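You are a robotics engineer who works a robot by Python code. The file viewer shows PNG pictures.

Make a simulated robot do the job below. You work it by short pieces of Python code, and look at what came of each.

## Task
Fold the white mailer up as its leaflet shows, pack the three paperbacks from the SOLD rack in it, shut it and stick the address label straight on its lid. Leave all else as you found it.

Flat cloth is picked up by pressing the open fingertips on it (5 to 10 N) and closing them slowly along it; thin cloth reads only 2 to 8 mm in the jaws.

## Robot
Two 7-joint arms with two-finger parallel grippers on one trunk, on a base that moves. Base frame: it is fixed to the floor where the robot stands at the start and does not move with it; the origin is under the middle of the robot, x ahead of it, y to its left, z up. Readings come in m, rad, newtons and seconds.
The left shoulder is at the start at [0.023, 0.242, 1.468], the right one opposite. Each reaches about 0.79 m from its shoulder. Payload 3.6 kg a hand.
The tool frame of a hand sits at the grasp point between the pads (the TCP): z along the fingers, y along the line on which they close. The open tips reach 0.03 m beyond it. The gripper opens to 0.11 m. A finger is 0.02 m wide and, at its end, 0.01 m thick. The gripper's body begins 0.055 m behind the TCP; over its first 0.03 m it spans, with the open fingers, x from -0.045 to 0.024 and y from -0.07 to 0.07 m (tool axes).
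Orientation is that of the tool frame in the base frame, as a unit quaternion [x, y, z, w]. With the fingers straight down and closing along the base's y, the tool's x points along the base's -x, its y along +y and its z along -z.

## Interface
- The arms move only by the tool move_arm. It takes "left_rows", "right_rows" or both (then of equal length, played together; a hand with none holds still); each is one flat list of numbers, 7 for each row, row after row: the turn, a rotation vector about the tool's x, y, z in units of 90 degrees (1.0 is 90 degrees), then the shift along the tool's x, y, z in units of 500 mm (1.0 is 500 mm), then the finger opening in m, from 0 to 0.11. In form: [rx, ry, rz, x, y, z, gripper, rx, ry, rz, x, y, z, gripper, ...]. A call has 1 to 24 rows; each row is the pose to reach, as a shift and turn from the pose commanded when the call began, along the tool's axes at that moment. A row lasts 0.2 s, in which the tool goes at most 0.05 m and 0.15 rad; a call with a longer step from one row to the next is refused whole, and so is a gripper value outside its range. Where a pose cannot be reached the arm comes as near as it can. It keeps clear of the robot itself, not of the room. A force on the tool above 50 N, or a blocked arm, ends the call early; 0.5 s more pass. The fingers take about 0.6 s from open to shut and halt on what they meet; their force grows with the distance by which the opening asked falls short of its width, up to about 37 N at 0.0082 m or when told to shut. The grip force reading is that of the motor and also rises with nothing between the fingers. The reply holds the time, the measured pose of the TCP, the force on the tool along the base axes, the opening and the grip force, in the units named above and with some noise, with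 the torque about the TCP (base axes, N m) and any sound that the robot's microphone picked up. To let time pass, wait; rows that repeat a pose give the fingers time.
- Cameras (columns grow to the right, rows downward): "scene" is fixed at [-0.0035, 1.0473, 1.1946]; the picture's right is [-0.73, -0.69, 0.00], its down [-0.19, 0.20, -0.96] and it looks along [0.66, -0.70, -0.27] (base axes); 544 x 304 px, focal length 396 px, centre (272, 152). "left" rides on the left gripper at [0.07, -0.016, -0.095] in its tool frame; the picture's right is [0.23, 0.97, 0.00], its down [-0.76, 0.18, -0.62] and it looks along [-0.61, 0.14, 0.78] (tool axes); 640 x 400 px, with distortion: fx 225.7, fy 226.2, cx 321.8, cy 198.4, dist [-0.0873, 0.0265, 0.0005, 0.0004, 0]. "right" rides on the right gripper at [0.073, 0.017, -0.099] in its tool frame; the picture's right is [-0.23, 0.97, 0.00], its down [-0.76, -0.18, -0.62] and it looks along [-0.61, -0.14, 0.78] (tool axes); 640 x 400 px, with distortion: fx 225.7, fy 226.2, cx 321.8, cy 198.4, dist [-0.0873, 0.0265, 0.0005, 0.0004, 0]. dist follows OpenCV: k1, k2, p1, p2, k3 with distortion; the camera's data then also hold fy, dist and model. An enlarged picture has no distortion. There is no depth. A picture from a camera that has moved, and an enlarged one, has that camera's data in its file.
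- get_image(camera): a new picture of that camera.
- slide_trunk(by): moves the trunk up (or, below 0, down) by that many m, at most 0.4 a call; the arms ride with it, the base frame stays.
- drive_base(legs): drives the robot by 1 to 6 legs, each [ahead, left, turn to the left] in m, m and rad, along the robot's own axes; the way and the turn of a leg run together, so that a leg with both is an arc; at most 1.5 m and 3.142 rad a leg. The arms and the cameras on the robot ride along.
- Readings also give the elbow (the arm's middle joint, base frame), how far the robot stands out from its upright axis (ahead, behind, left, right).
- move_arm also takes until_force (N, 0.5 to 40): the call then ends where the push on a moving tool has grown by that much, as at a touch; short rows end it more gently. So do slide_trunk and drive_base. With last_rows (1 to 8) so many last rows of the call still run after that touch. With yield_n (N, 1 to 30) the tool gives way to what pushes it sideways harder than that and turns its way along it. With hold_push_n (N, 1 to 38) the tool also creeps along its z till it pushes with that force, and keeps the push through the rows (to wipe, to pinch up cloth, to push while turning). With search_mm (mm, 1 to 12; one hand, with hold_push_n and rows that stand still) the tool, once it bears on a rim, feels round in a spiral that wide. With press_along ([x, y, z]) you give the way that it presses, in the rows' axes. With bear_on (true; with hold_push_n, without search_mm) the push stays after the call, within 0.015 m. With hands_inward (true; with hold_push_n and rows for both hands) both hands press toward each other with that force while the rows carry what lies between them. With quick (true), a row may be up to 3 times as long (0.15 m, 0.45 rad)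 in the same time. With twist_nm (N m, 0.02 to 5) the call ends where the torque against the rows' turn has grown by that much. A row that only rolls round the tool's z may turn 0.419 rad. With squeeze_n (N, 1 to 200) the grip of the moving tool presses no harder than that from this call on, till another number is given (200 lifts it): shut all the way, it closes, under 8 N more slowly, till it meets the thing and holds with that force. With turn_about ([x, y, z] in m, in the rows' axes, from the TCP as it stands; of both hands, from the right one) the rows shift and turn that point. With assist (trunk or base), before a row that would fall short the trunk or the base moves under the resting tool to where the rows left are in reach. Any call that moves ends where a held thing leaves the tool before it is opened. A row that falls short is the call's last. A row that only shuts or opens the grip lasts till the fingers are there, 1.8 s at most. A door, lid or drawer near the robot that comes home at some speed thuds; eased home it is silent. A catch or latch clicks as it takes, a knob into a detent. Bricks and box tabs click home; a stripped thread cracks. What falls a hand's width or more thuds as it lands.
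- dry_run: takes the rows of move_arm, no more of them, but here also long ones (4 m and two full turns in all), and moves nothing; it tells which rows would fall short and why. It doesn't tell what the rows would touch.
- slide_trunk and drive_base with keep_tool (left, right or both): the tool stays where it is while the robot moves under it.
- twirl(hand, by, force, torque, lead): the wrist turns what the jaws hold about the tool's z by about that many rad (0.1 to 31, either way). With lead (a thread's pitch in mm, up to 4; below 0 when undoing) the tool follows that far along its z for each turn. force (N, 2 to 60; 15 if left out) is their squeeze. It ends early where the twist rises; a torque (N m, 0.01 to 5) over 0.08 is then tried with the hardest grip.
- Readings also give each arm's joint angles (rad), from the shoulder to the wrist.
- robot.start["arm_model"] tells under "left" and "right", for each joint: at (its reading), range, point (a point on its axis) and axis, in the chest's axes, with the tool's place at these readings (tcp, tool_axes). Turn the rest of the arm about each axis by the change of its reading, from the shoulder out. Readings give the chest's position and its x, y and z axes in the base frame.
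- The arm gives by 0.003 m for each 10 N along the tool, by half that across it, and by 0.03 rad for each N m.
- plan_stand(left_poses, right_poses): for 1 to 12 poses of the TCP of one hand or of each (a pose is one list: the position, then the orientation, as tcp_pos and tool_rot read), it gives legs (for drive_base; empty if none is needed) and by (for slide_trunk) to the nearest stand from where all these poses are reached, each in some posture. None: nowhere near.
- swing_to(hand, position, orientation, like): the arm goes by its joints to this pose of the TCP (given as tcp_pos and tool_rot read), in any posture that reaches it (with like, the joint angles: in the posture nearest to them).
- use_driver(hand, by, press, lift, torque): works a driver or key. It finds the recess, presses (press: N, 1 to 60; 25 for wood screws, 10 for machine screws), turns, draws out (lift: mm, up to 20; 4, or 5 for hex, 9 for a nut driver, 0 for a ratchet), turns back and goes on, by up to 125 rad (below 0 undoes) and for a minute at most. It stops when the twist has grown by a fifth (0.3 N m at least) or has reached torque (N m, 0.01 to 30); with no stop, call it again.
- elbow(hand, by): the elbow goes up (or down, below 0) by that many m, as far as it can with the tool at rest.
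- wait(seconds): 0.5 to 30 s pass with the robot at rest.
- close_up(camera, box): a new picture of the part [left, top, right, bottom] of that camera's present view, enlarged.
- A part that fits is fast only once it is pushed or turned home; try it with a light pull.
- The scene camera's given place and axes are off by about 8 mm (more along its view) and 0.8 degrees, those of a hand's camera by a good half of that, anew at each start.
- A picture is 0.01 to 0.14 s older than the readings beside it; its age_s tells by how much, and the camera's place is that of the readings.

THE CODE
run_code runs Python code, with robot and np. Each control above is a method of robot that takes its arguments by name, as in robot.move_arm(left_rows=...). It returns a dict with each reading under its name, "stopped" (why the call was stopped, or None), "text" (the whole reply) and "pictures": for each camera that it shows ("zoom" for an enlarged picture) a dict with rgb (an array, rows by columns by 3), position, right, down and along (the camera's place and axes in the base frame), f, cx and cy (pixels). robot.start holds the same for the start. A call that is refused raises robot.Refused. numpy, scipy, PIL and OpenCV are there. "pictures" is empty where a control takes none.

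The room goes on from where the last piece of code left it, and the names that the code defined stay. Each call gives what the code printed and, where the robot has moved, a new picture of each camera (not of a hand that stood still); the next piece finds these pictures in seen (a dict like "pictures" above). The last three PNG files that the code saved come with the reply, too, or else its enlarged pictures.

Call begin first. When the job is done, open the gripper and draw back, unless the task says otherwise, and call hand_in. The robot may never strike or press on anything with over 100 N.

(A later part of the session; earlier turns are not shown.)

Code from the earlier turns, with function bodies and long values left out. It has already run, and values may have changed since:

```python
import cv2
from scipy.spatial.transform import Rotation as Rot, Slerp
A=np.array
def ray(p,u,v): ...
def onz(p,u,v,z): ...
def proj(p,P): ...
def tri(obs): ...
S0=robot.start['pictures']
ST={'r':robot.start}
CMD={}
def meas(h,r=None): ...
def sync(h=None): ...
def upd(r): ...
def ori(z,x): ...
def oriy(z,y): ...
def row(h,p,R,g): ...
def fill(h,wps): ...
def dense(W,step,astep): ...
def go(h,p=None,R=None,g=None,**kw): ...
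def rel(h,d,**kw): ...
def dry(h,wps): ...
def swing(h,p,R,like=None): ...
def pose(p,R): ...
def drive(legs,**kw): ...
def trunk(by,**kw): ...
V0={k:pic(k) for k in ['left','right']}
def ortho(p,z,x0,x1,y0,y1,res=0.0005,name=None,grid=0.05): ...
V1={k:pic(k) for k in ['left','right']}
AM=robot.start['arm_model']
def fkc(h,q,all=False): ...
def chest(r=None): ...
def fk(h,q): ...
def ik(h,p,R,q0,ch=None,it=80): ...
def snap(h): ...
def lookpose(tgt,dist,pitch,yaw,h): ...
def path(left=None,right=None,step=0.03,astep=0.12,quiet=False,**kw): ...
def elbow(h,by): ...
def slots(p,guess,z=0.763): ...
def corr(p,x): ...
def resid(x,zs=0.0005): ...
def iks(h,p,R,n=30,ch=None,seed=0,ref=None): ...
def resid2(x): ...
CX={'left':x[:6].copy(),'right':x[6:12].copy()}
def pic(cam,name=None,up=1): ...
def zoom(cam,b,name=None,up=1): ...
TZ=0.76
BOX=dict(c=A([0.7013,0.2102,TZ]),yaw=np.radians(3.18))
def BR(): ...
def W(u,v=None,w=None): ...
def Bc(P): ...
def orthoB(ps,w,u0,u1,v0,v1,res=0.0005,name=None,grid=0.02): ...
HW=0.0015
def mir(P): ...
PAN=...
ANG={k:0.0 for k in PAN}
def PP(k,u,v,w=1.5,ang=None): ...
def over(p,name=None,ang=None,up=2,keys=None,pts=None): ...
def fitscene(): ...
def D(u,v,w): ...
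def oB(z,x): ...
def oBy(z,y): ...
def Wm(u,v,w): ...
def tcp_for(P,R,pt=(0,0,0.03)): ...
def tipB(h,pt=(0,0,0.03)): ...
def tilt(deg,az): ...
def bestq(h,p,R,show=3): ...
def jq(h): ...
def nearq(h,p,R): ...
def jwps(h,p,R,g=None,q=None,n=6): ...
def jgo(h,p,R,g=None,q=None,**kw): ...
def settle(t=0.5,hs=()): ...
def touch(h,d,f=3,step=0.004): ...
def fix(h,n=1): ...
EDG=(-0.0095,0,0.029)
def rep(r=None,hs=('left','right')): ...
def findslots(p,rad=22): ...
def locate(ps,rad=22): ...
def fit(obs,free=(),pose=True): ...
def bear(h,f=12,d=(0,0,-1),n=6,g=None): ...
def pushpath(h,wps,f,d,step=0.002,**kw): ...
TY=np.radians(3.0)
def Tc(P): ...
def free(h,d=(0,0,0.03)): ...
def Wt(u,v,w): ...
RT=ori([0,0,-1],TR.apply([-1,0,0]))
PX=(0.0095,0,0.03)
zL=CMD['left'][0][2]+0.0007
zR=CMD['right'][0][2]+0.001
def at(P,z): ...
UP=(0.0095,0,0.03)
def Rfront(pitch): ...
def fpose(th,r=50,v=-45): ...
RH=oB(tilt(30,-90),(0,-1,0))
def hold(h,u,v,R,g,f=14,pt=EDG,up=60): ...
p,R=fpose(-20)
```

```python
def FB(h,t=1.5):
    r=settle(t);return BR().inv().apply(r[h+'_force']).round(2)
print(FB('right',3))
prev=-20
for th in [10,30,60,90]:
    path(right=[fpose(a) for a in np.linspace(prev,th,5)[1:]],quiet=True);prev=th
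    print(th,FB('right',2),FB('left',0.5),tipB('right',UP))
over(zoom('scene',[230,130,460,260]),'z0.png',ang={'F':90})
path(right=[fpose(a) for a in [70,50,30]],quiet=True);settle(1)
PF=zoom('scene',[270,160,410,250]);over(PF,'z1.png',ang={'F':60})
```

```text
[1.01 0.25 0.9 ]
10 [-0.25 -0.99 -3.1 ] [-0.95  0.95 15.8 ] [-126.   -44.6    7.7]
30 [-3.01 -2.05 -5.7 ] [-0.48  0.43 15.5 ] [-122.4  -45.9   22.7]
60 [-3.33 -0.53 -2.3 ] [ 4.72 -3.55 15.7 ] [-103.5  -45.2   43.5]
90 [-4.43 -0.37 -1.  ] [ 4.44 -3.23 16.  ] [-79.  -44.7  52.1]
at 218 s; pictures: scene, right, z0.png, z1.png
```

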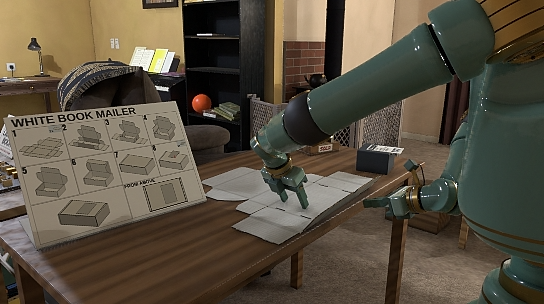

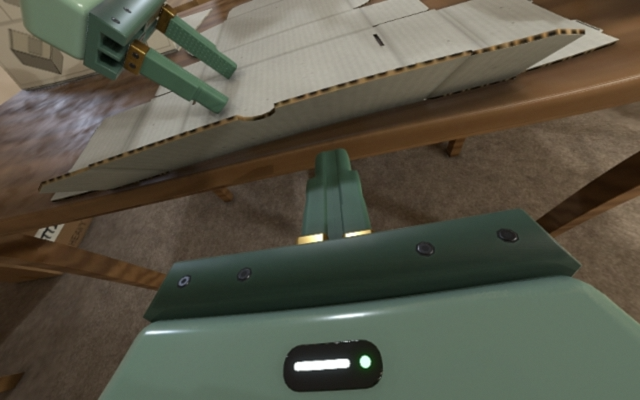

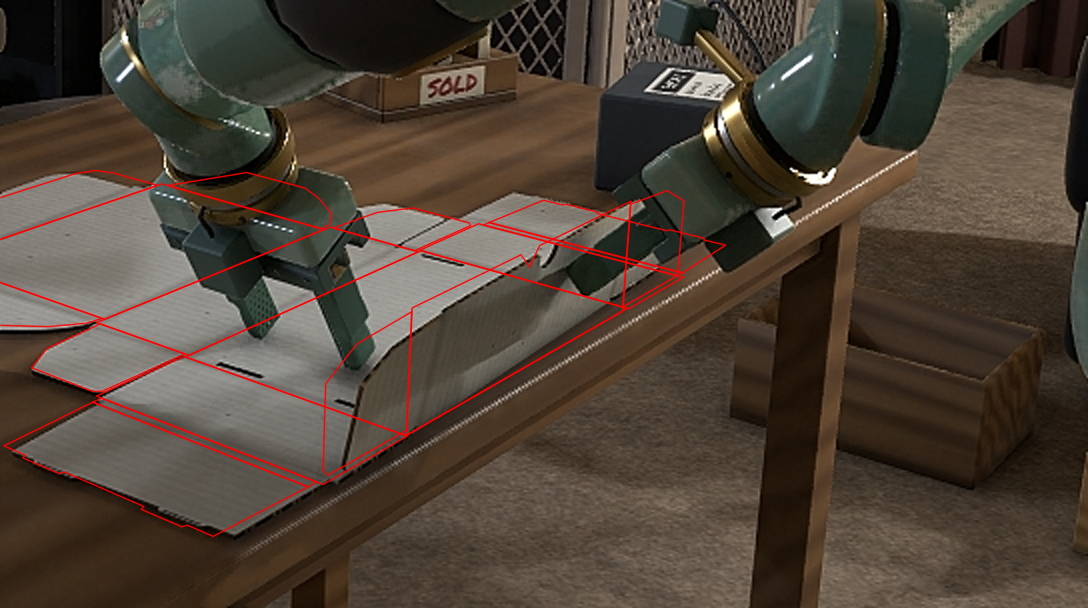

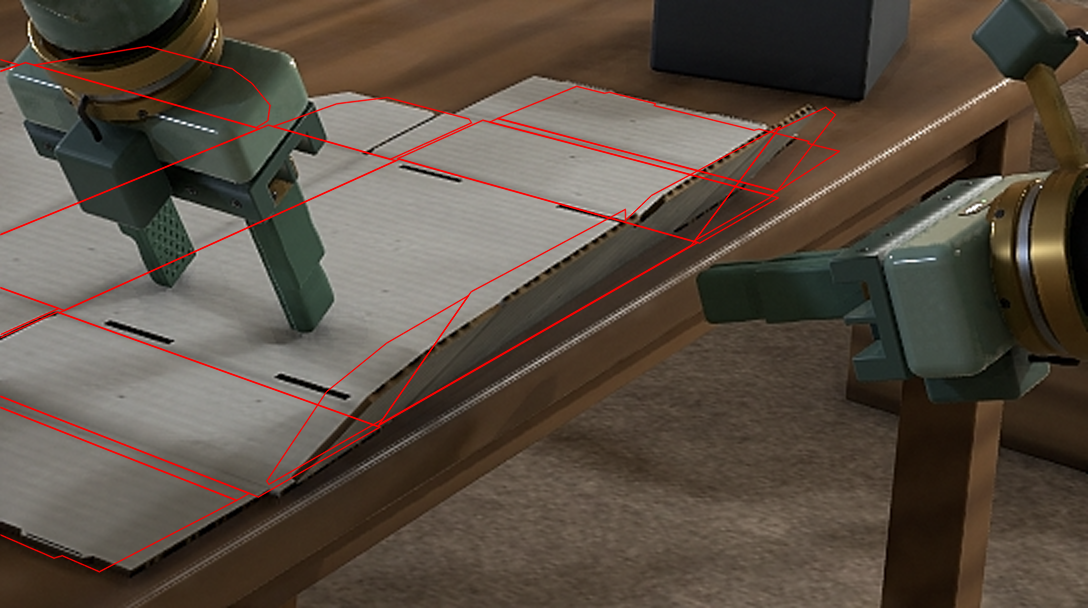

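```python
free('left',(0,0,0.06))
jgo('left',Wm(30,20,120),oB((0,0,-1),(1,0,0)),0.11)
p=zoom('scene',[240,160,410,250]);pl=pic('left');locate([p,pl],30)
print(Tc(Wm(-77,-117,0)),Tc(Wm(-77,117,0)))
over(p,'z0.png',ang={'F':50});over(pic('right'),'z1.png',ang={'F':50})
```

```text
l tipB [29.7 19.1 91.4] FB [ 1.  -0.8 -0.2] w 0.1102 gf 0.0 err [-0.3 -0.7  1.4]
scene {0: array([-0.4,  0.3]), 1: array([-0.3, -4.9]), 2: array([13.9,  0.8])}
left {0: array([-1.8,  0. ]), 2: array([11.7,  1. ])}
BOX [0.6305 0.2072 0.76  ] 6.44
[  22.3 -120.2    0. ] [  8.2 113.4   0. ]
at 227 s; pictures: scene, left, z0.png, z1.png
```

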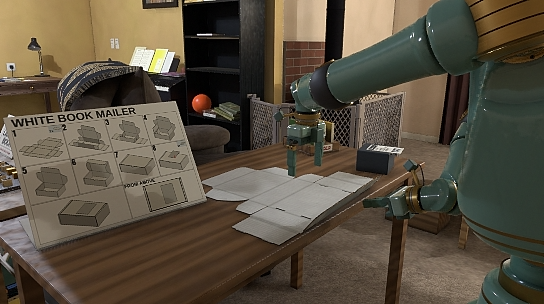

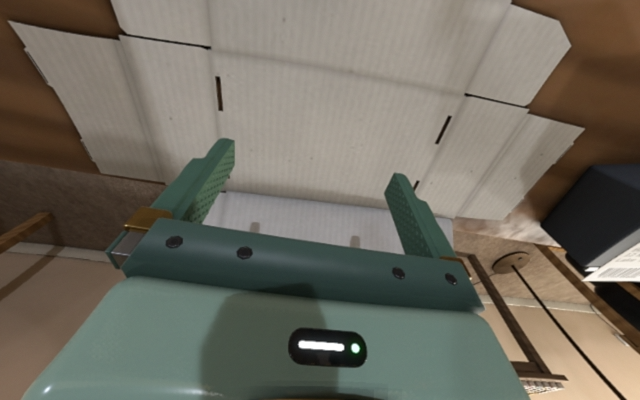

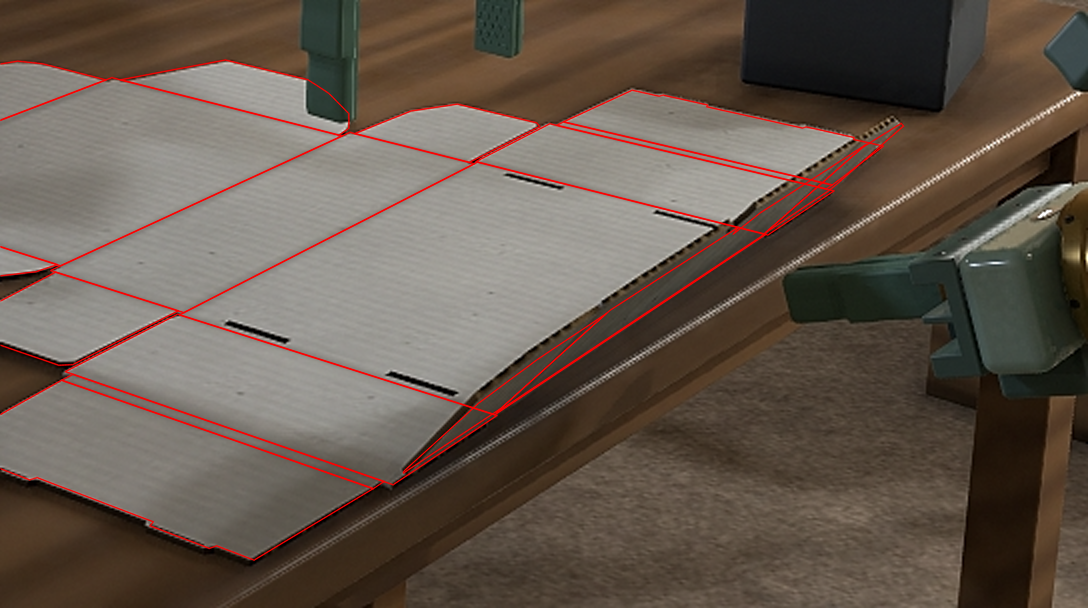

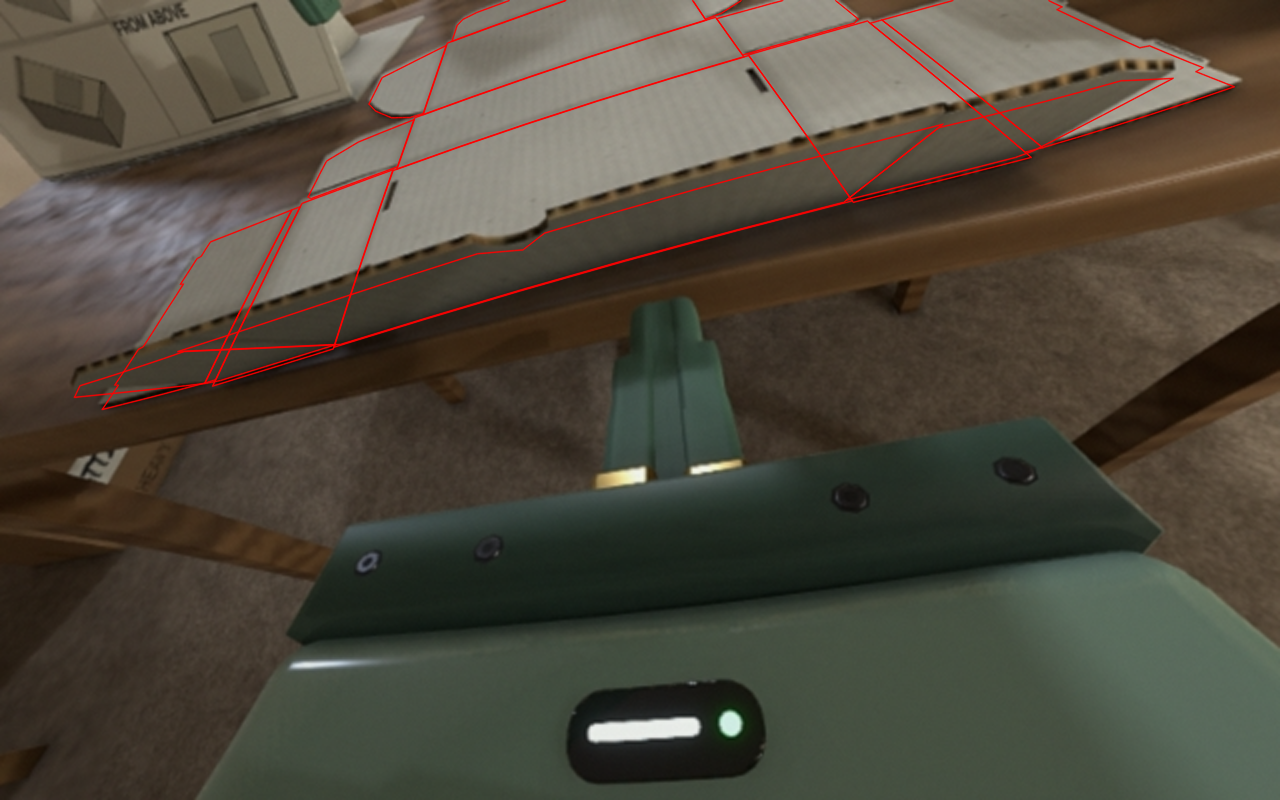

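```python
ANG['F']=53
from matplotlib.path import Path as MP
```

```text
Traceback (most recent call last):
  File "code37", line 2, in <module>
    from matplotlib.path import Path as MP
ModuleNotFoundError: No module named 'matplotlib'
at 227 s; pictures: none, as the robot has not moved
```

```python
ANG['F']=53
sc=corr(S0['scene'],CX['scene']);l1=corr(V1['left'],CX['left']);r1=corr(V1['right'],CX['right']);l0=corr(V0['left'],CX['left']);r0=corr(V0['right'],CX['right'])
print('leaflet feet',onz(sc,207,201,TZ),onz(sc,38,249,TZ),onz(l1,213,86,TZ))
for uv in [(176,101),(4,118)]:
    o,d=ray(sc,*uv);print([ (o+d*t).round(3) for t in (0.9,1.0,1.1,1.2)])
print('printer',tri([(sc,357,149),(r1,343,187),(l1,475,198)]),tri([(r1,406,156),(l1,514,192)]),tri([(sc,387,174),(l1,450,250)]))
print('label',tri([(r0,320,171),(l0,481,202),(l1,489,267)]),tri([(r0,355,152),(l0,508,198),(l1,519,263)]),tri([(r0,295,122),(l0,477,152),(l1,481,209)]),tri([(r0,327,102),(l0,504,150),(l1,510,207)]))
print('rack',onz(r1,337,88,TZ),onz(r1,414,86,TZ),onz(sc,283,146,TZ),onz(sc,312,156,TZ),onz(sc,339,150,TZ))
pz=zoom('scene',[0,90,230,260],'z0.png',2)
```

```text
leaflet feet [0.8458 0.4229 0.76  ] [0.888  0.8387 0.76  ] [0.8495 0.4313 0.76  ]
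[array([0.755, 0.564, 1.064]), array([0.838, 0.51 , 1.05 ]), array([0.921, 0.457, 1.035]), array([1.005, 0.403, 1.021])]
[array([0.875, 0.862, 1.048]), array([0.971, 0.841, 1.032]), array([1.068, 0.821, 1.016]), array([1.164, 0.8  , 1.001])]
printer (array([ 0.7024, -0.116 ,  0.8379]), [0.0019, 0.0011, 0.0022]) (array([ 0.7347, -0.2256,  0.8298]), [0.0011, 0.0011]) (array([ 0.5939, -0.1309,  0.7674]), [0.0019, 0.0019])
label (array([ 0.5727, -0.1714,  0.8316]), [0.0003, 0.0018, 0.0016]) (array([ 0.5928, -0.2451,  0.8334]), [0.0023, 0.0015, 0.0036]) (array([ 0.6829, -0.1398,  0.8329]), [0.0025, 0.001, 0.0018]) (array([ 0.7022, -0.2106,  0.8364]), [0.0009, 0.0014, 0.0022])
rack [ 0.9261 -0.1374  0.76  ] [ 0.8907 -0.2908  0.76  ] [ 1.1036 -0.1784  0.76  ] [ 0.9205 -0.1457  0.76  ] [ 0.8974 -0.297   0.76  ]
at 227 s; pictures: z0.png
```

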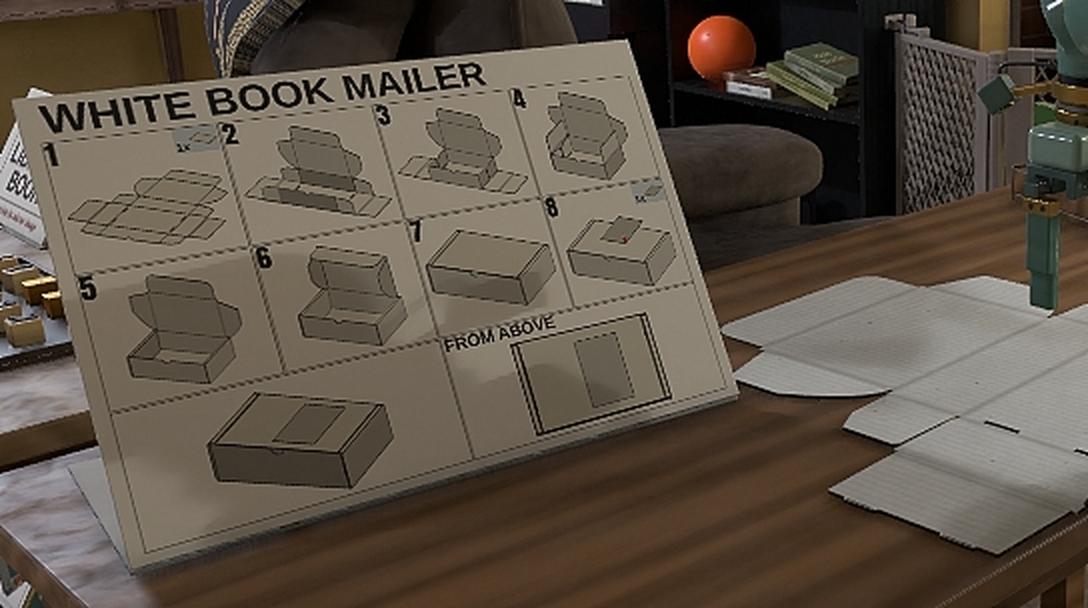

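```python
def quad(a,b,c,d,s=0.015):
    a,b,c,d=map(A,(a,b,c,d));n=int(np.linalg.norm(b-a)/s)+2;m=int(np.linalg.norm(d-a)/s)+2
    return A([(a+(b-a)*i)*(1-j)+(d+(c-d)*i)*j for i in np.linspace(0,1,n) for j in np.linspace(0,1,m)])
def prism(c4,z0,z1):
    o=[quad(*[[*c,z1] for c in c4])]
    for a,b in zip(c4,c4[1:]+c4[:1]): o.append(quad([*a,z0],[*b,z0],[*b,z1],[*a,z1]))
    return np.vstack(o)
OBST={'leaflet':quad([0.846,0.422,0.76],[0.888,0.839,0.76],[1.02,0.83,1.026],[0.978,0.418,1.026]),
'printer':np.vstack([prism([(0.592,-0.135),(0.704,-0.114),(0.737,-0.228),(0.624,-0.26)],0.76,0.836),quad([0.5727,-0.171,0.833],[0.593,-0.245,0.833],[0.702,-0.211,0.835],[0.683,-0.14,0.835])]),
'rack':prism([(0.922,-0.14),(1.104,-0.178),(1.07,-0.335),(0.891,-0.295)],0.76,0.88)}
PPTS={}
for k in PAN:
    P=A(PAN[k][3],float);pts=[np.linspace(a,b,int(np.linalg.norm(b-a)/7)+2) for a,b in zip(P,np.roll(P,-1,0))]
    g=A([(u,v) for u in np.arange(P[:,0].min(),P[:,0].max(),8) for v in np.arange(P[:,1].min(),P[:,1].max(),8) if cv2.pointPolygonTest(P.astype(np.float32),(float(u),float(v)),False)>0]).reshape(-1,2)
    PPTS[k]=np.vstack(pts+[g])
def panelpts(k,ang=None):
    ang={**ANG,**(ang or {})};P=np.c_[PPTS[k],np.full(len(PPTS[k]),1.5)]/1000
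    while PAN[k][0]:
        par,c,ax,_=PAN[k];c=A([c[0]/1000,c[1]/1000,HW])
        P=c+Rot.from_rotvec(A([ax[0],ax[1],0.])*np.radians(ang[k])).apply(P-c);k=par
    return W(P)
def hboxes(h,g):
    s=-1 if h=='left' else 1;a=g/2
    return {'f+':([-.01,a,0.0],[.01,a+.01,.03]),'f-':([-.01,-a-.01,0.0],[.01,-a,.03]),'F+':([-.0105,a,-.055],[.0105,a+.016,0.008]),'F-':([-.0105,-a-.016,-.055],[.0105,-a,0.008]),
    'body':([-.024,-max(.06,a+.016),-.10],[.024,max(.06,a+.016),-.055]),'bump':([-.046,-.03,-.105],[-.024,.03,-.06]),'cam':([.055,s*.02-.025,-.135],[.105,s*.02+.025,-.085])}
def dbox(P,lo,hi):
    q=np.maximum(A(lo)-P,P-A(hi));return np.linalg.norm(np.maximum(q,0),axis=1)+np.minimum(q.max(1),0)
def dcap(P,a,b,r):
    d=b-a;t=np.clip((P-a)@d/(d@d),0,1);return np.linalg.norm(P-a-t[:,None]*d,axis=1)-r
def caps(h,p,R,q):
    pts=fk(h,q)[2];return {'upper':(pts[1],pts[3],0.06),'fore':(pts[3],pts[5],0.05),'wrist':(pts[5],p+R.apply([0,0,-0.14]),0.045)}
def clear(h,p,R,g,ang=None,q0=None,xf=None,thr=0.02,skip=()):
    q,e=ik(h,p,R,jq(h) if q0 is None else q0);out=[]
    if e>1.5e-3: out.append(f'NOIK {e:.3f}')
    S={k:(xf(k,panelpts(k,ang)) if xf else panelpts(k,ang)) for k in PAN if k not in skip};S.update(OBST);HB=hboxes(h,g);CP=caps(h,p,R,q)
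    for k,P in S.items():
        L=R.inv().apply(P-p);ds={n:dbox(L,*b).min() for n,b in HB.items()};ds.update({n:dcap(P,*c).min() for n,c in CP.items()})
        for n,d in ds.items():
            if d<(thr if n[0] not in 'fF' or n=='fore' else 0.003): out.append(f'{n}~{k}:{d*1000:.0f}')
    for n,(lo,hi) in HB.items():
        C=p+R.apply([[x,y,z] for x in (lo[0],hi[0]) for y in (lo[1],hi[1]) for z in (lo[2],hi[2])]);C=C[[Tc(c)[0]>-5 for c in C]]
        if len(C) and C[:,2].min()-TZ<(0.012 if n[0] not in 'fF' else 0.002): out.append(f'{n}~table:{(C[:,2].min()-TZ)*1000:.0f}')
    for n,(a,b,r) in CP.items():
        for c in (a,b):
            if Tc(c)[0]>-50 and c[2]-r-TZ<0.015: out.append(f'{n}~table:{(c[2]-r-TZ)*1000:.0f}')
    rg=A(AM[h]['range']);m=np.minimum(q-rg[:,0],rg[:,1]-q)
    if m.min()<0.15 or q[3]<0.45: out.append('lim'+str(q.round(2)))
    return q,out
def rotB(axis,pt,deg):
    Rr=Rot.from_rotvec(D(*axis)*np.radians(deg));c=Wm(*pt)
    return lambda p,R=None:(c+Rr.apply(A(p)-c),Rr*R) if R is not None else c+Rr.apply(A(p)-c)
def pinchF(F,v=-60,r=32,psi=30,s=1):
    t=np.radians(F);rad=A([-np.cos(t),0,np.sin(t)]);n=A([np.sin(t),0,np.cos(t)]);ps=np.radians(psi)
    R=oBy(-rad*np.cos(ps)+A([0,1,0])*np.sin(ps),s*n)
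    return tcp_for(Wm(*(A([-77,v,1.5])+r*rad)),R),R
jgo('right',Wm(-140,-130,130),Rfront(45),0.03);jgo('left',Wm(60,60,150),oB((0,0,-1),(1,0,0)),0.11)
drive([[0.09,0,0]]);trunk(-0.05,keep_tool='both')
RHb=oB((0,0,-1),(1,0,0));pHb=tcp_for(Wm(112,45,3),RHb)
for s in (1,-1):
    q=bestq('right',*pinchF(53,s=s),show=1)
    for b in [0,25,50]:
        f=rotB((0,1,0),(77,0,1.5),b);xf=lambda k,P:P if k in('B','lid','tuck','eBL','eBR','dL','dR') else f(P)
        Fa=53-0.3*b;q,o=clear('right',*f(*pinchF(Fa,s=s)),0.004,ang={'F':Fa},q0=q,xf=xf);print(s,b,q.round(2),o)
        if s>0: print('   L',clear('left',pHb,RHb,0.11,ang={'F':Fa},xf=xf))
```

```text
r tipB [-120.3 -130.9  109.1] FB [-0.1 -0.8  0. ] w 0.0301 gf 0.1 err [-1.4 -1.1  0.3]
l tipB [ 59.6  59.6 119.9] FB [-0.6  0.8 -0.6] w 0.1102 gf 0.0 err [-0.4 -0.2 -0.1]
l tipB [147.8  49.5 120.2] FB [ 0.5 -0.9 -0.3] w 0.1102 gf 0.0 err [0. 0. 0.]
r tipB [ -29.5 -140.1  108.5] FB [-0.  -0.1 -0.1] w 0.0301 gf 0.0 err [0. 0. 0.]
[0.1775, 0.2231, 0.005] [0.691, 0.313, 0.301, 0.518] [0.2188, 0.2224, 1.2323]
l tipB [147.8  49.5 120.3] FB [-0.8 -0.2 -0.1] w 0.1102 gf 0.0 err [0. 0. 0.]
r tipB [ -29.5 -140.3  108.6] FB [ 0.1  1.2 -0.9] w 0.0301 gf 0.0 err [0. 0. 0.]
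[-0.296, 0.468] [0.691, 0.313, 0.322, 0.525] [0.2337, 0.2211, 1.1848] [[0.9887, 0.0001, -0.1498], [-0.0001, 1.0, 0.0001], [0.1498, -0.0001, 0.9887]]
   1.31 [-0.21  0.21 -0.26  2.26  0.9  -1.37  1.99] [ 0.17 -0.08  0.89]
1 0 [-0.21  0.21 -0.26  2.26  0.9  -1.37  1.99] ['f+~F:2', 'f-~F:2', 'F+~F:2', 'F-~F:2', 'bump~eFR:19']
   L (array([ 1.2369,  0.0873, -1.3725,  0.9585,  1.6061, -1.696 , -1.6527]), ['f+~B:2', 'f-~B:2'])
1 25 [ 0.19  0.19 -0.28  2.29  1.42 -2.19  2.75] ['f+~F:2', 'f-~F:2', 'F+~F:2', 'F-~F:2', 'bump~eFR:19']
   L (array([ 1.2369,  0.0873, -1.3725,  0.9585,  1.6061, -1.696 , -1.6527]), ['f+~B:2', 'f-~B:2'])
1 50 [ 1.2   0.75 -1.2   1.98  1.91 -1.49  2.97] ['NOIK 0.006', 'f+~F:2', 'f-~F:2', 'F+~F:2', 'F-~F:2', 'bump~eFR:19', 'lim[ 1.2   0.75 -1.2   1.98  1.91 -1.49  2.97]']
   L (array([ 1.2369,  0.0873, -1.3725,  0.9585,  1.6061, -1.696 , -1.6527]), ['f+~B:2', 'f-~B:2'])
   1.16 [ 0.2   0.8  -0.86  2.26  0.62 -0.97 -0.5 ] [ 0.28 -0.23  0.95]
-1 0 [ 0.2   0.8  -0.86  2.26  0.62 -0.97 -0.5 ] ['f+~F:2', 'f-~F:2', 'F+~F:2', 'F-~F:2']
-1 25 [ 0.59  0.77 -0.85  2.29  1.32 -1.47 -0.23] ['f+~F:2', 'f-~F:2', 'F+~F:2', 'F-~F:2']
-1 50 [ 0.98  0.65 -0.91  1.98  1.91 -1.76 -0.07] ['f+~F:2', 'f-~F:2', 'F+~F:2', 'F-~F:2']
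at 235 s; pictures: scene, right, left
```

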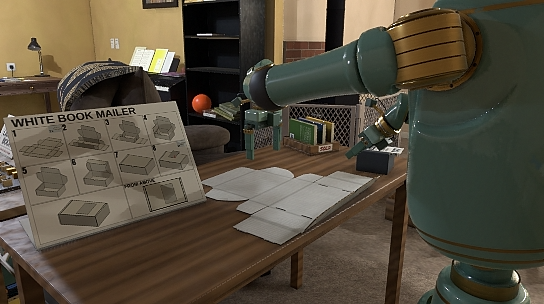

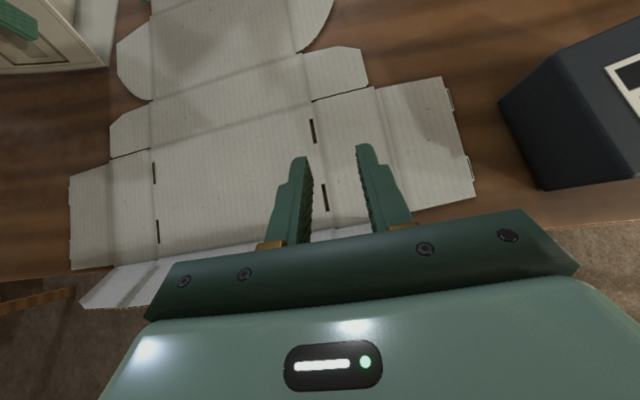

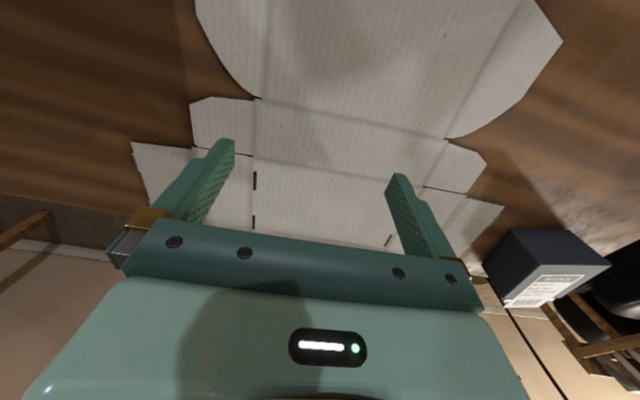

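```python
hold('left',112,45,RHb,0.11,24,pt=(0,0,0.03))
p,R=pinchF(53,s=-1)
jgo('right',p-R.apply([0,0,0.075]),R,0.03,q=ik('right',p-R.apply([0,0,0.075]),R,[0.2,0.8,-0.86,2.26,0.62,-0.97,-0.5])[0]);settle(0.5)
over(pic('right'),'z0.png')
```

```text
l tipB [111.8  45.4   3.6] FB [-5.8  6.2 24.4] w 0.1098 gf 0.1 err [0. 0. 0.]
r tipB [-137.9  -98.    78.8] FB [-0.6 -0.5  0. ] w 0.0301 gf 0.1 err [-2.5 -0.8 -0.2]
at 243 s; pictures: scene, right, left, z0.png
```

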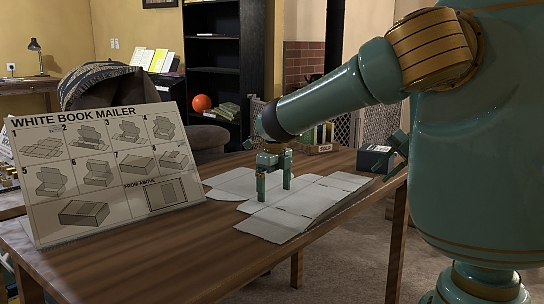

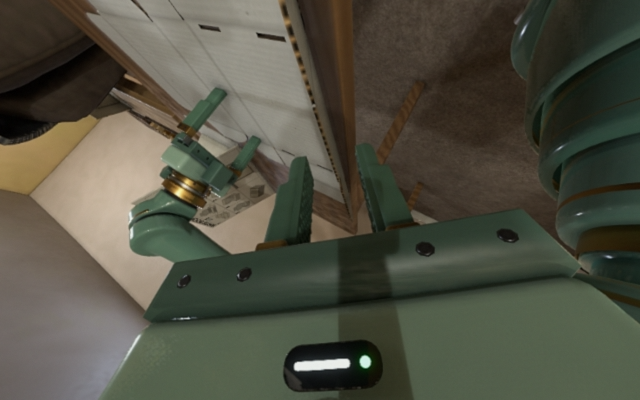

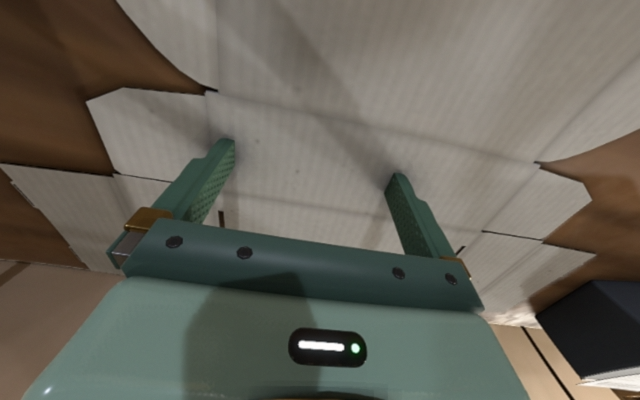

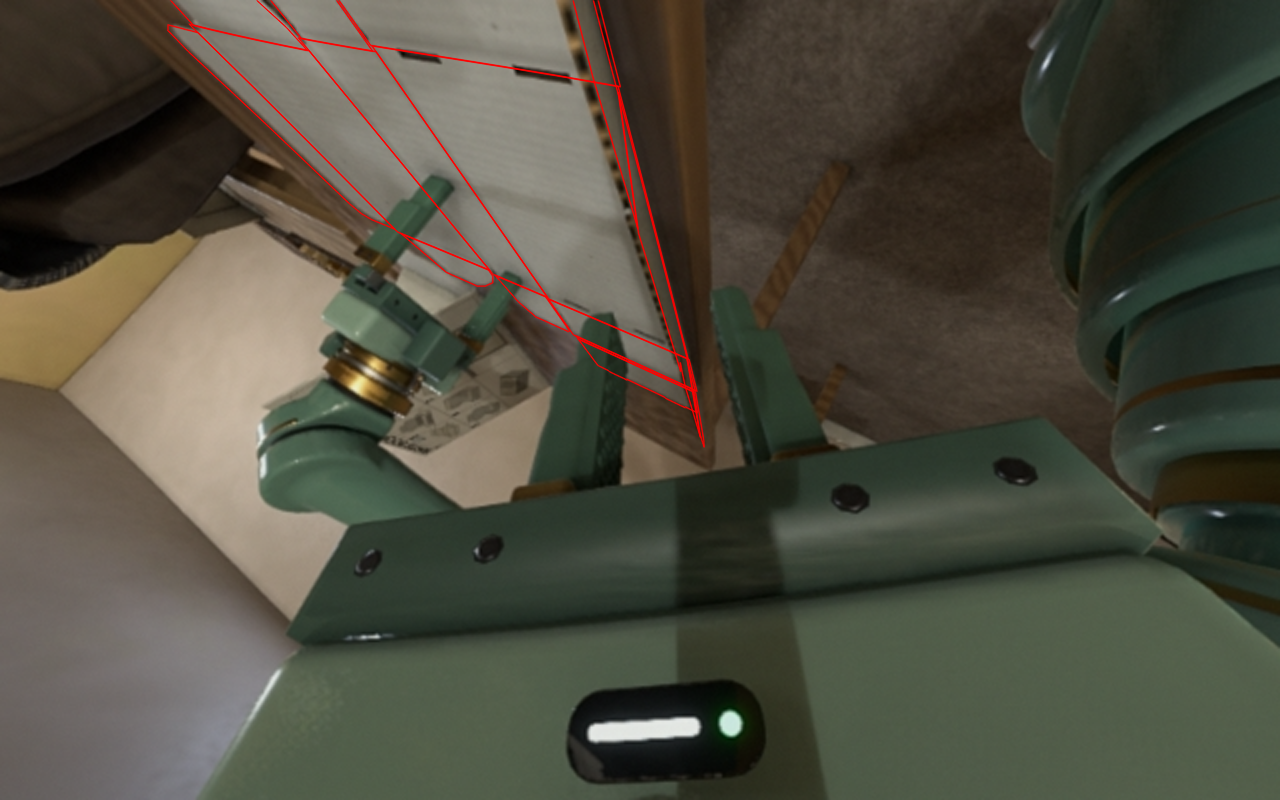

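```python
BOX['c']=W(0.001,0,0);ANG['F']=56
p,R=pinchF(56,s=-1);go('right',p,R,step=0.02)
go('right',g=0.0,squeeze_n=20);settle(0.8,['right'])
def lifted(b):
    return rotB((0,1,0),(77,0,1.5),b)(*pinchF(56-0.25*b,s=-1))
prev=0
for b in [10,25,40,52]:
    r=path(right=[lifted(a) for a in np.linspace(prev,b,5)[1:]],quiet=True);prev=b
    print(b,FB('right',1),BR().inv().apply(ST['r']['right_ft_torque']).round(2),FB('left',0.5),ST['r']['right_grip_width'])
    if r['bad'] or np.linalg.norm(ST['r']['right_force'])>14: break
zoom('scene',[200,90,420,250],'z0.png',2)
```

```text
r tipB [-96.6 -60.2  27.5] FB [-0.1  0.1  0.5] w 0.0301 gf 0.1 err [-1.6 -0.4 -0.6]
r tipB [-94.8 -59.6  28.6] FB [2.6 0.  1.1] w 0.0029 gf 36.7 err [-0.1  0.4  0.4]
r tipB [-94.8 -59.7  28.6] FB [2.6 0.9 1.4] w 0.0029 gf 19.1 err [0.  0.4 0.5]
10 [ 1.9  -0.11 -1.  ] [ 0.12 -0.09  0.39] [-4.72  3.65 23.4 ] 0.0029
25 [-0.4   0.04 -4.2 ] [-0.17  0.03  0.25] [-3.62  2.72 23.6 ] 0.0029
40 [-0.   -0.91 -1.6 ] [-0.19  0.04  0.25] [-2.92  1.74 22.6 ] 0.0029
52 [-0.23  0.63 -2.9 ] [-0.19  0.06  0.26] [-3.64  1.62 23.2 ] 0.0029
at 258 s; pictures: scene, right, z0.png
```

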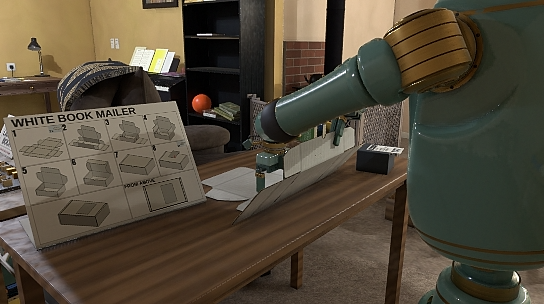

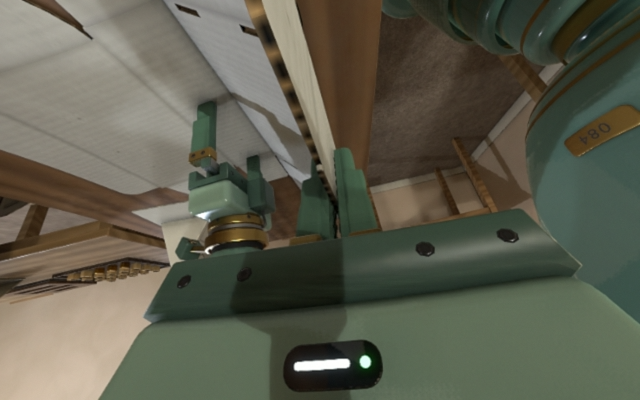

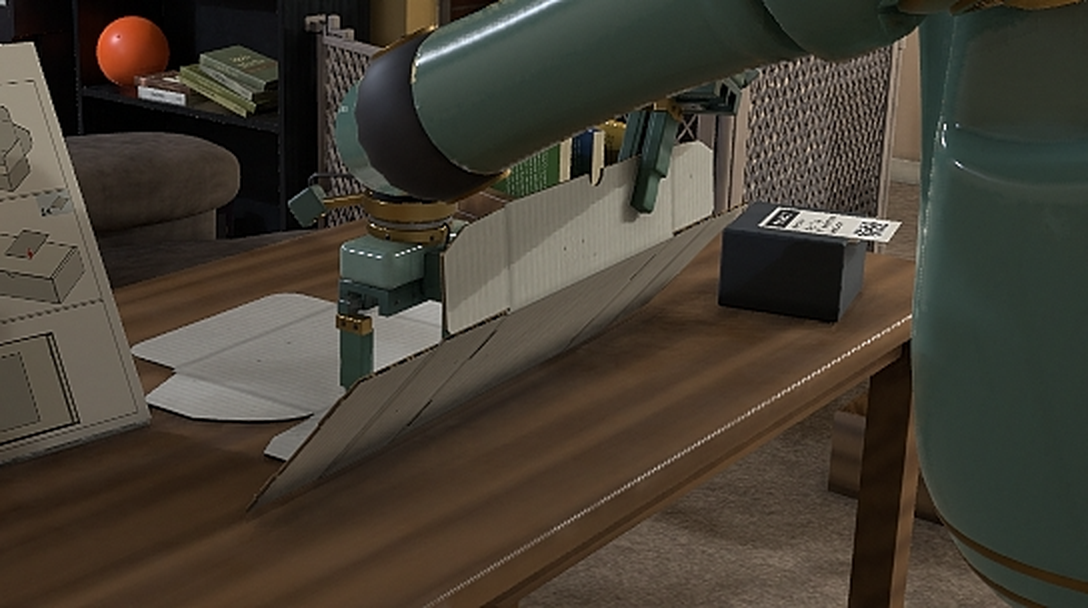

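```python
path(right=[lifted(a) for a in np.linspace(52,28,5)[1:]],quiet=True)
free('left',(0,0,0.05))
go('left',CMD['left'][0]+[-0.02,0.06,0.12],quiet=True)
go('left',Wm(20,230,260),quiet=True)
old=dict(BOX);new=dict(c=Wt(55,13,0),yaw=TY);wps=[]
for t in np.linspace(0,1,9)[1:]:
    s=min(1,t*1.6);BOX['c']=old['c']+(new['c']-old['c'])*s;BOX['yaw']=old['yaw']+(new['yaw']-old['yaw'])*s
    b=28*(1-t) ; p,R=lifted(b);wps.append((p+[0,0,0.002*(t<1)],R))
print(dry('right',wps))
path(right=wps,step=0.012);settle(0.6,['right'])
p=zoom('scene',[200,110,420,250]);locate([zoom('scene',[250,170,400,240]),pic('left')]);over(p,'z0.png',ang={'B':25})
```

```text
every row is in reach
r tipB [-93.6 -58.6  29.7] FB [-0.9 -0.5  7.5] w 0.0028 gf 19.3 err [1.1 1.4 1.5]
r tipB [-93.7 -58.6  29.6] FB [-1.3 -1.1  6.8] w 0.0028 gf 19.1 err [1.1 1.4 1.5]
scene {0: array([ 2.2, -3.4]), 1: array([ 2.4, -4.1]), 2: array([ 4.2, -3.4])}
left {0: array([ 2.7, -1.5]), 1: array([ 2.4, -1.3]), 2: array([ 3.8, -1. ]), 3: array([ 5.5, -0. ])}
BOX [0.5964 0.2151 0.76  ] 3.42
at 268 s; pictures: scene, right, left, z0.png
```

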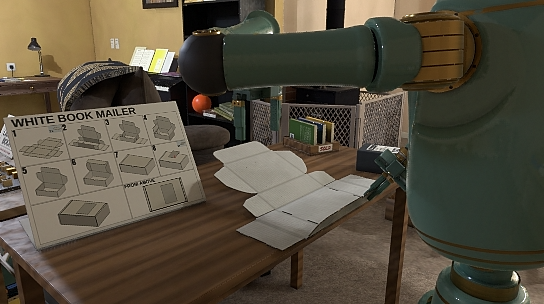

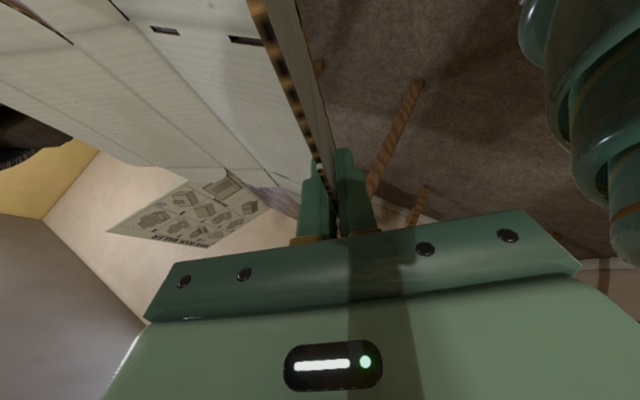

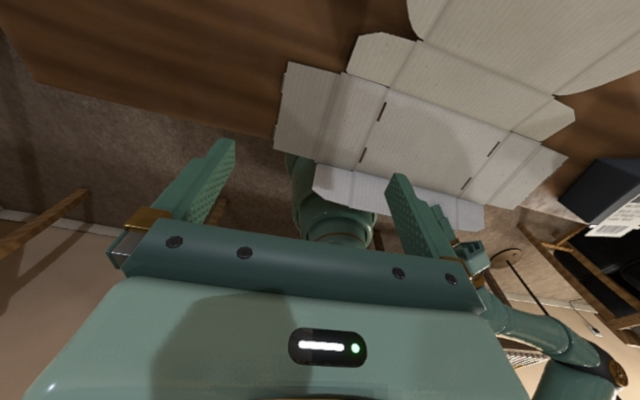

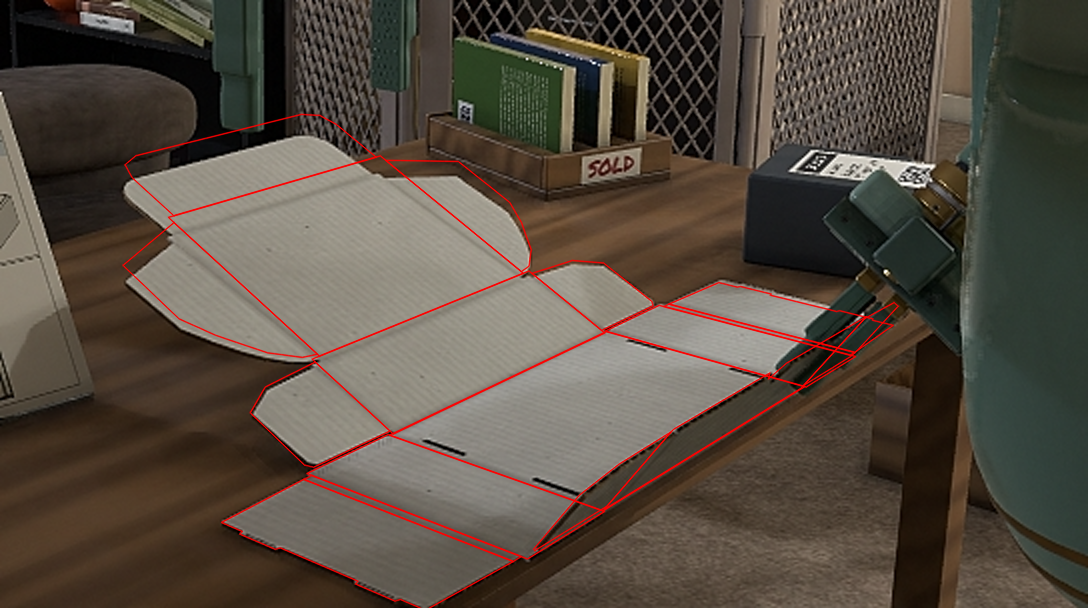

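```python
ANG['B']=24;ANG['lid']=-2
rel('right',[0,0,0.0025]);settle(0.5);sync('right');sync('left')
pr0,Rr0=CMD['right'][0].copy(),CMD['right'][1]
def fw(F): return rotB((0,1,0),(-77,0,1.5),F-56)(pr0,Rr0)
RH=oB(tilt(30,-90),(0,-1,0));q=None
for F in [56,90,122]:
    q,o=clear('right',*fw(F),0.004,ang={'F':F},q0=q,skip=('F',));print(F,q.round(2),o)
print(clear('left',tcp_for(Wm(25,85,4),RH,EDG),RH,0.06,ang={'F':122},q0=nearq('left',tcp_for(Wm(25,85,4),RH,EDG),RH)))
jgo('left',Wm(0,150,170),RH,0.06)
hold('left',25,85,RH,0.06,20)
print(dry('right',[fw(F) for F in range(60,125,8)]))
prev=56
for F in [80,100,119]:
    r=path(right=[fw(a) for a in np.linspace(prev,F,5)[1:]],quiet=True);prev=F
    print(F,FB('right',1),BR().inv().apply(ST['r']['right_ft_torque']).round(2),FB('left',0.5),ST['r']['right_grip_width'])
    if r['bad'] or np.linalg.norm(ST['r']['right_force'])>14: break
over(zoom('scene',[230,120,420,250]),'z0.png',ang={'F':prev})
```

```text
r tipB [-97.4 -55.8  29.8] FB [-0.1  0.3  2.7] w 0.0028 gf 18.9 err [ 1.3  1.3 -0.8]
56 [ 0.71  0.9  -1.56  2.37  0.29 -1.07  0.23] ['lim[ 0.71  0.9  -1.56  2.37  0.29 -1.07  0.23]']
90 [ 1.14  0.81 -1.61  2.14  1.41 -1.06 -0.02] []
122 [ 1.27  0.6  -1.67  1.6   2.34 -1.34 -0.31] []
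(array([ 1.0149,  0.6877, -1.3677,  1.7745,  1.5578, -1.1259,  2.9096]), ['body~F:18', 'body~eFL:11', 'lim[ 1.01  0.69 -1.37  1.77  1.56 -1.13  2.91]'])
l tipB [  1.  136.4 143.8] FB [ 0.2 -0.3  0.1] w 0.0598 gf 0.0 err [ 1.   1.5 -0.2]
Traceback (most recent call last):
  File "code43", line 10, in <module>
    hold('left',25,85,RH,0.06,20)
    ~~~~^^^^^^^^^^^^^^^^^^^^^^^^^
  File "code34", line 3, in hold
    jgo(h,tcp_for(Wm(u,v,up),R,pt),R,g,quiet=True)
    ~~~^^^^^^^^^^^^^^^^^^^^^^^^^^^^^^^^^^^^^^^^^^^
  File "code22", line 20, in jgo
    r=path(**{h:jwps(h,p,R,g,q)},step=0.045,astep=0.145,**kw)
                ~~~~^^^^^^^^^^^
  File "code22", line 14, in jwps
    if q is None: raise Exception('no ik '+h)
                  ^^^^^^^^^^^^^^^^^^^^^^^^^^^
Exception: no ik left
at 272 s; pictures: scene, left
```

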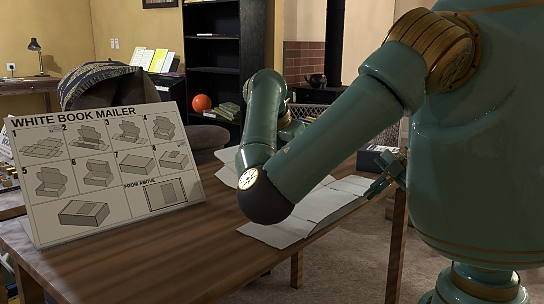

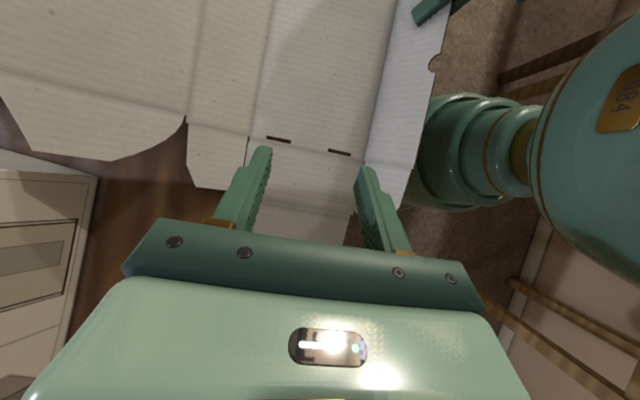

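```python
print(jq('left'),ST['r']['left_elbow'])
for nm,R,pt in [('in',RH,EDG),('out',oB(tilt(30,-90),(0,1,0)),UP)]:
    print(nm);bestq('left',tcp_for(Wm(25,85,4),R,pt),R,show=5)
```

```text
[ 0.646  0.66  -0.518  2.142  1.932 -2.033 -3.018] [0.3991, 0.6389, 0.9673]
in
   1.74 [ 0.41  0.24 -0.43  1.78  1.42 -1.96  2.84] [0.36 0.53 0.89]
   1.77 [ 0.42  0.26 -0.45  1.78  1.43 -1.93  2.85] [0.36 0.53 0.89]
   2.0 [ 0.53  0.43 -0.66  1.78  1.47 -1.71  2.88] [0.38 0.58 0.92]
   2.0 [ 0.53  0.43 -0.66  1.78  1.47 -1.71  2.88] [0.38 0.58 0.92]
   2.13 [ 0.61  0.51 -0.79  1.78  1.49 -1.59  2.89] [0.4  0.6  0.94]
out
   0.65 [ 0.66  0.55 -0.87  1.78  1.51 -1.52 -0.25] [0.4  0.61 0.95]
   0.7 [ 1.    0.69 -1.35  1.78  1.56 -1.14 -0.23] [0.45 0.64 1.01]
   0.74 [ 0.4   0.22 -0.4   1.78  1.42 -1.99 -0.3 ] [0.35 0.52 0.89]
   0.74 [ 0.4   0.21 -0.39  1.78  1.42 -2.   -0.3 ] [0.35 0.52 0.89]
   0.85 [ 1.33  0.69 -1.78  1.78  1.6  -0.83 -0.24] [0.49 0.64 1.07]
at 272 s; pictures: none, as the robot has not moved
```

```python
RHo=oB(tilt(25,-90),(0,1,0))
print(clear('left',tcp_for(Wm(28,85,4),RHo,UP),RHo,0.06,ang={'F':122},q0=A([1.,0.69,-1.35,1.78,1.56,-1.14,-0.23])))
go('left',Wm(0,170,215),quiet=True)
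jgo('left',Wm(0,170,215),RHo,0.06,q=ik('left',Wm(0,170,215),RHo,[1.,0.69,-1.35,1.78,1.56,-1.14,-0.23])[0])
elbow('left',0.08)
hold('left',28,85,RHo,0.06,20,pt=UP);print(jq('left'),ST['r']['left_elbow'])
print(dry('right',[fw(F) for F in range(60,125,8)]))
prev=56
for F in [80,100,119]:
    r=path(right=[fw(a) for a in np.linspace(prev,F,5)[1:]],quiet=True);prev=F
    print(F,FB('right',1),BR().inv().apply(ST['r']['right_ft_torque']).round(2),FB('left',0.5),ST['r']['right_grip_width'])
    if r['bad'] or np.linalg.norm(ST['r']['right_force'])>14: break
over(pic('left'),'z0.png',ang={'F':prev})
```

```text
(array([ 1.0518,  0.6477, -1.3866,  1.768 ,  1.5413, -1.2342, -0.127 ]), ['body~F:20', 'body~eFL:17'])
l tipB [ -0.3 158.3 188.7] FB [ 0.3 -0.4 -0.1] w 0.0598 gf 0.0 err [-0.5  0.9  0.9]
l tipB [ -0.3 158.1 188.8] FB [-0.5  0.1 -0.2] w 0.0598 gf 0.0 err [-0.4  0.8  1. ]
[0.4407, 0.7171, 1.1694] [1.662, 1.037, -1.611, 2.183, 2.019, -1.304, -0.038]
l tipB [30.3 78.9  7.3] FB [-1.3  2.1 20.3] w 0.0595 gf 0.1 err [0. 0. 0.]
[ 1.283  0.656 -1.696  1.759  1.58  -0.997 -0.14 ] [0.4918, 0.6281, 1.064]
every row is in reach
80 [0.3  1.69 1.6 ] [ 0.06 -0.17 -0.03] [-0.66  0.74 18.3 ] 0.0028
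100 [-0.  -1.7 -1.4] [-0.02 -0.27 -0.09] [-2.09  1.83 19.7 ] 0.0028
119 [-0.59 -3.17 -0.8 ] [ 0.16 -0.24 -0.13] [-0.99  1.86 19.3 ] 0.0028
at 292 s; pictures: scene, right, left, z0.png
```

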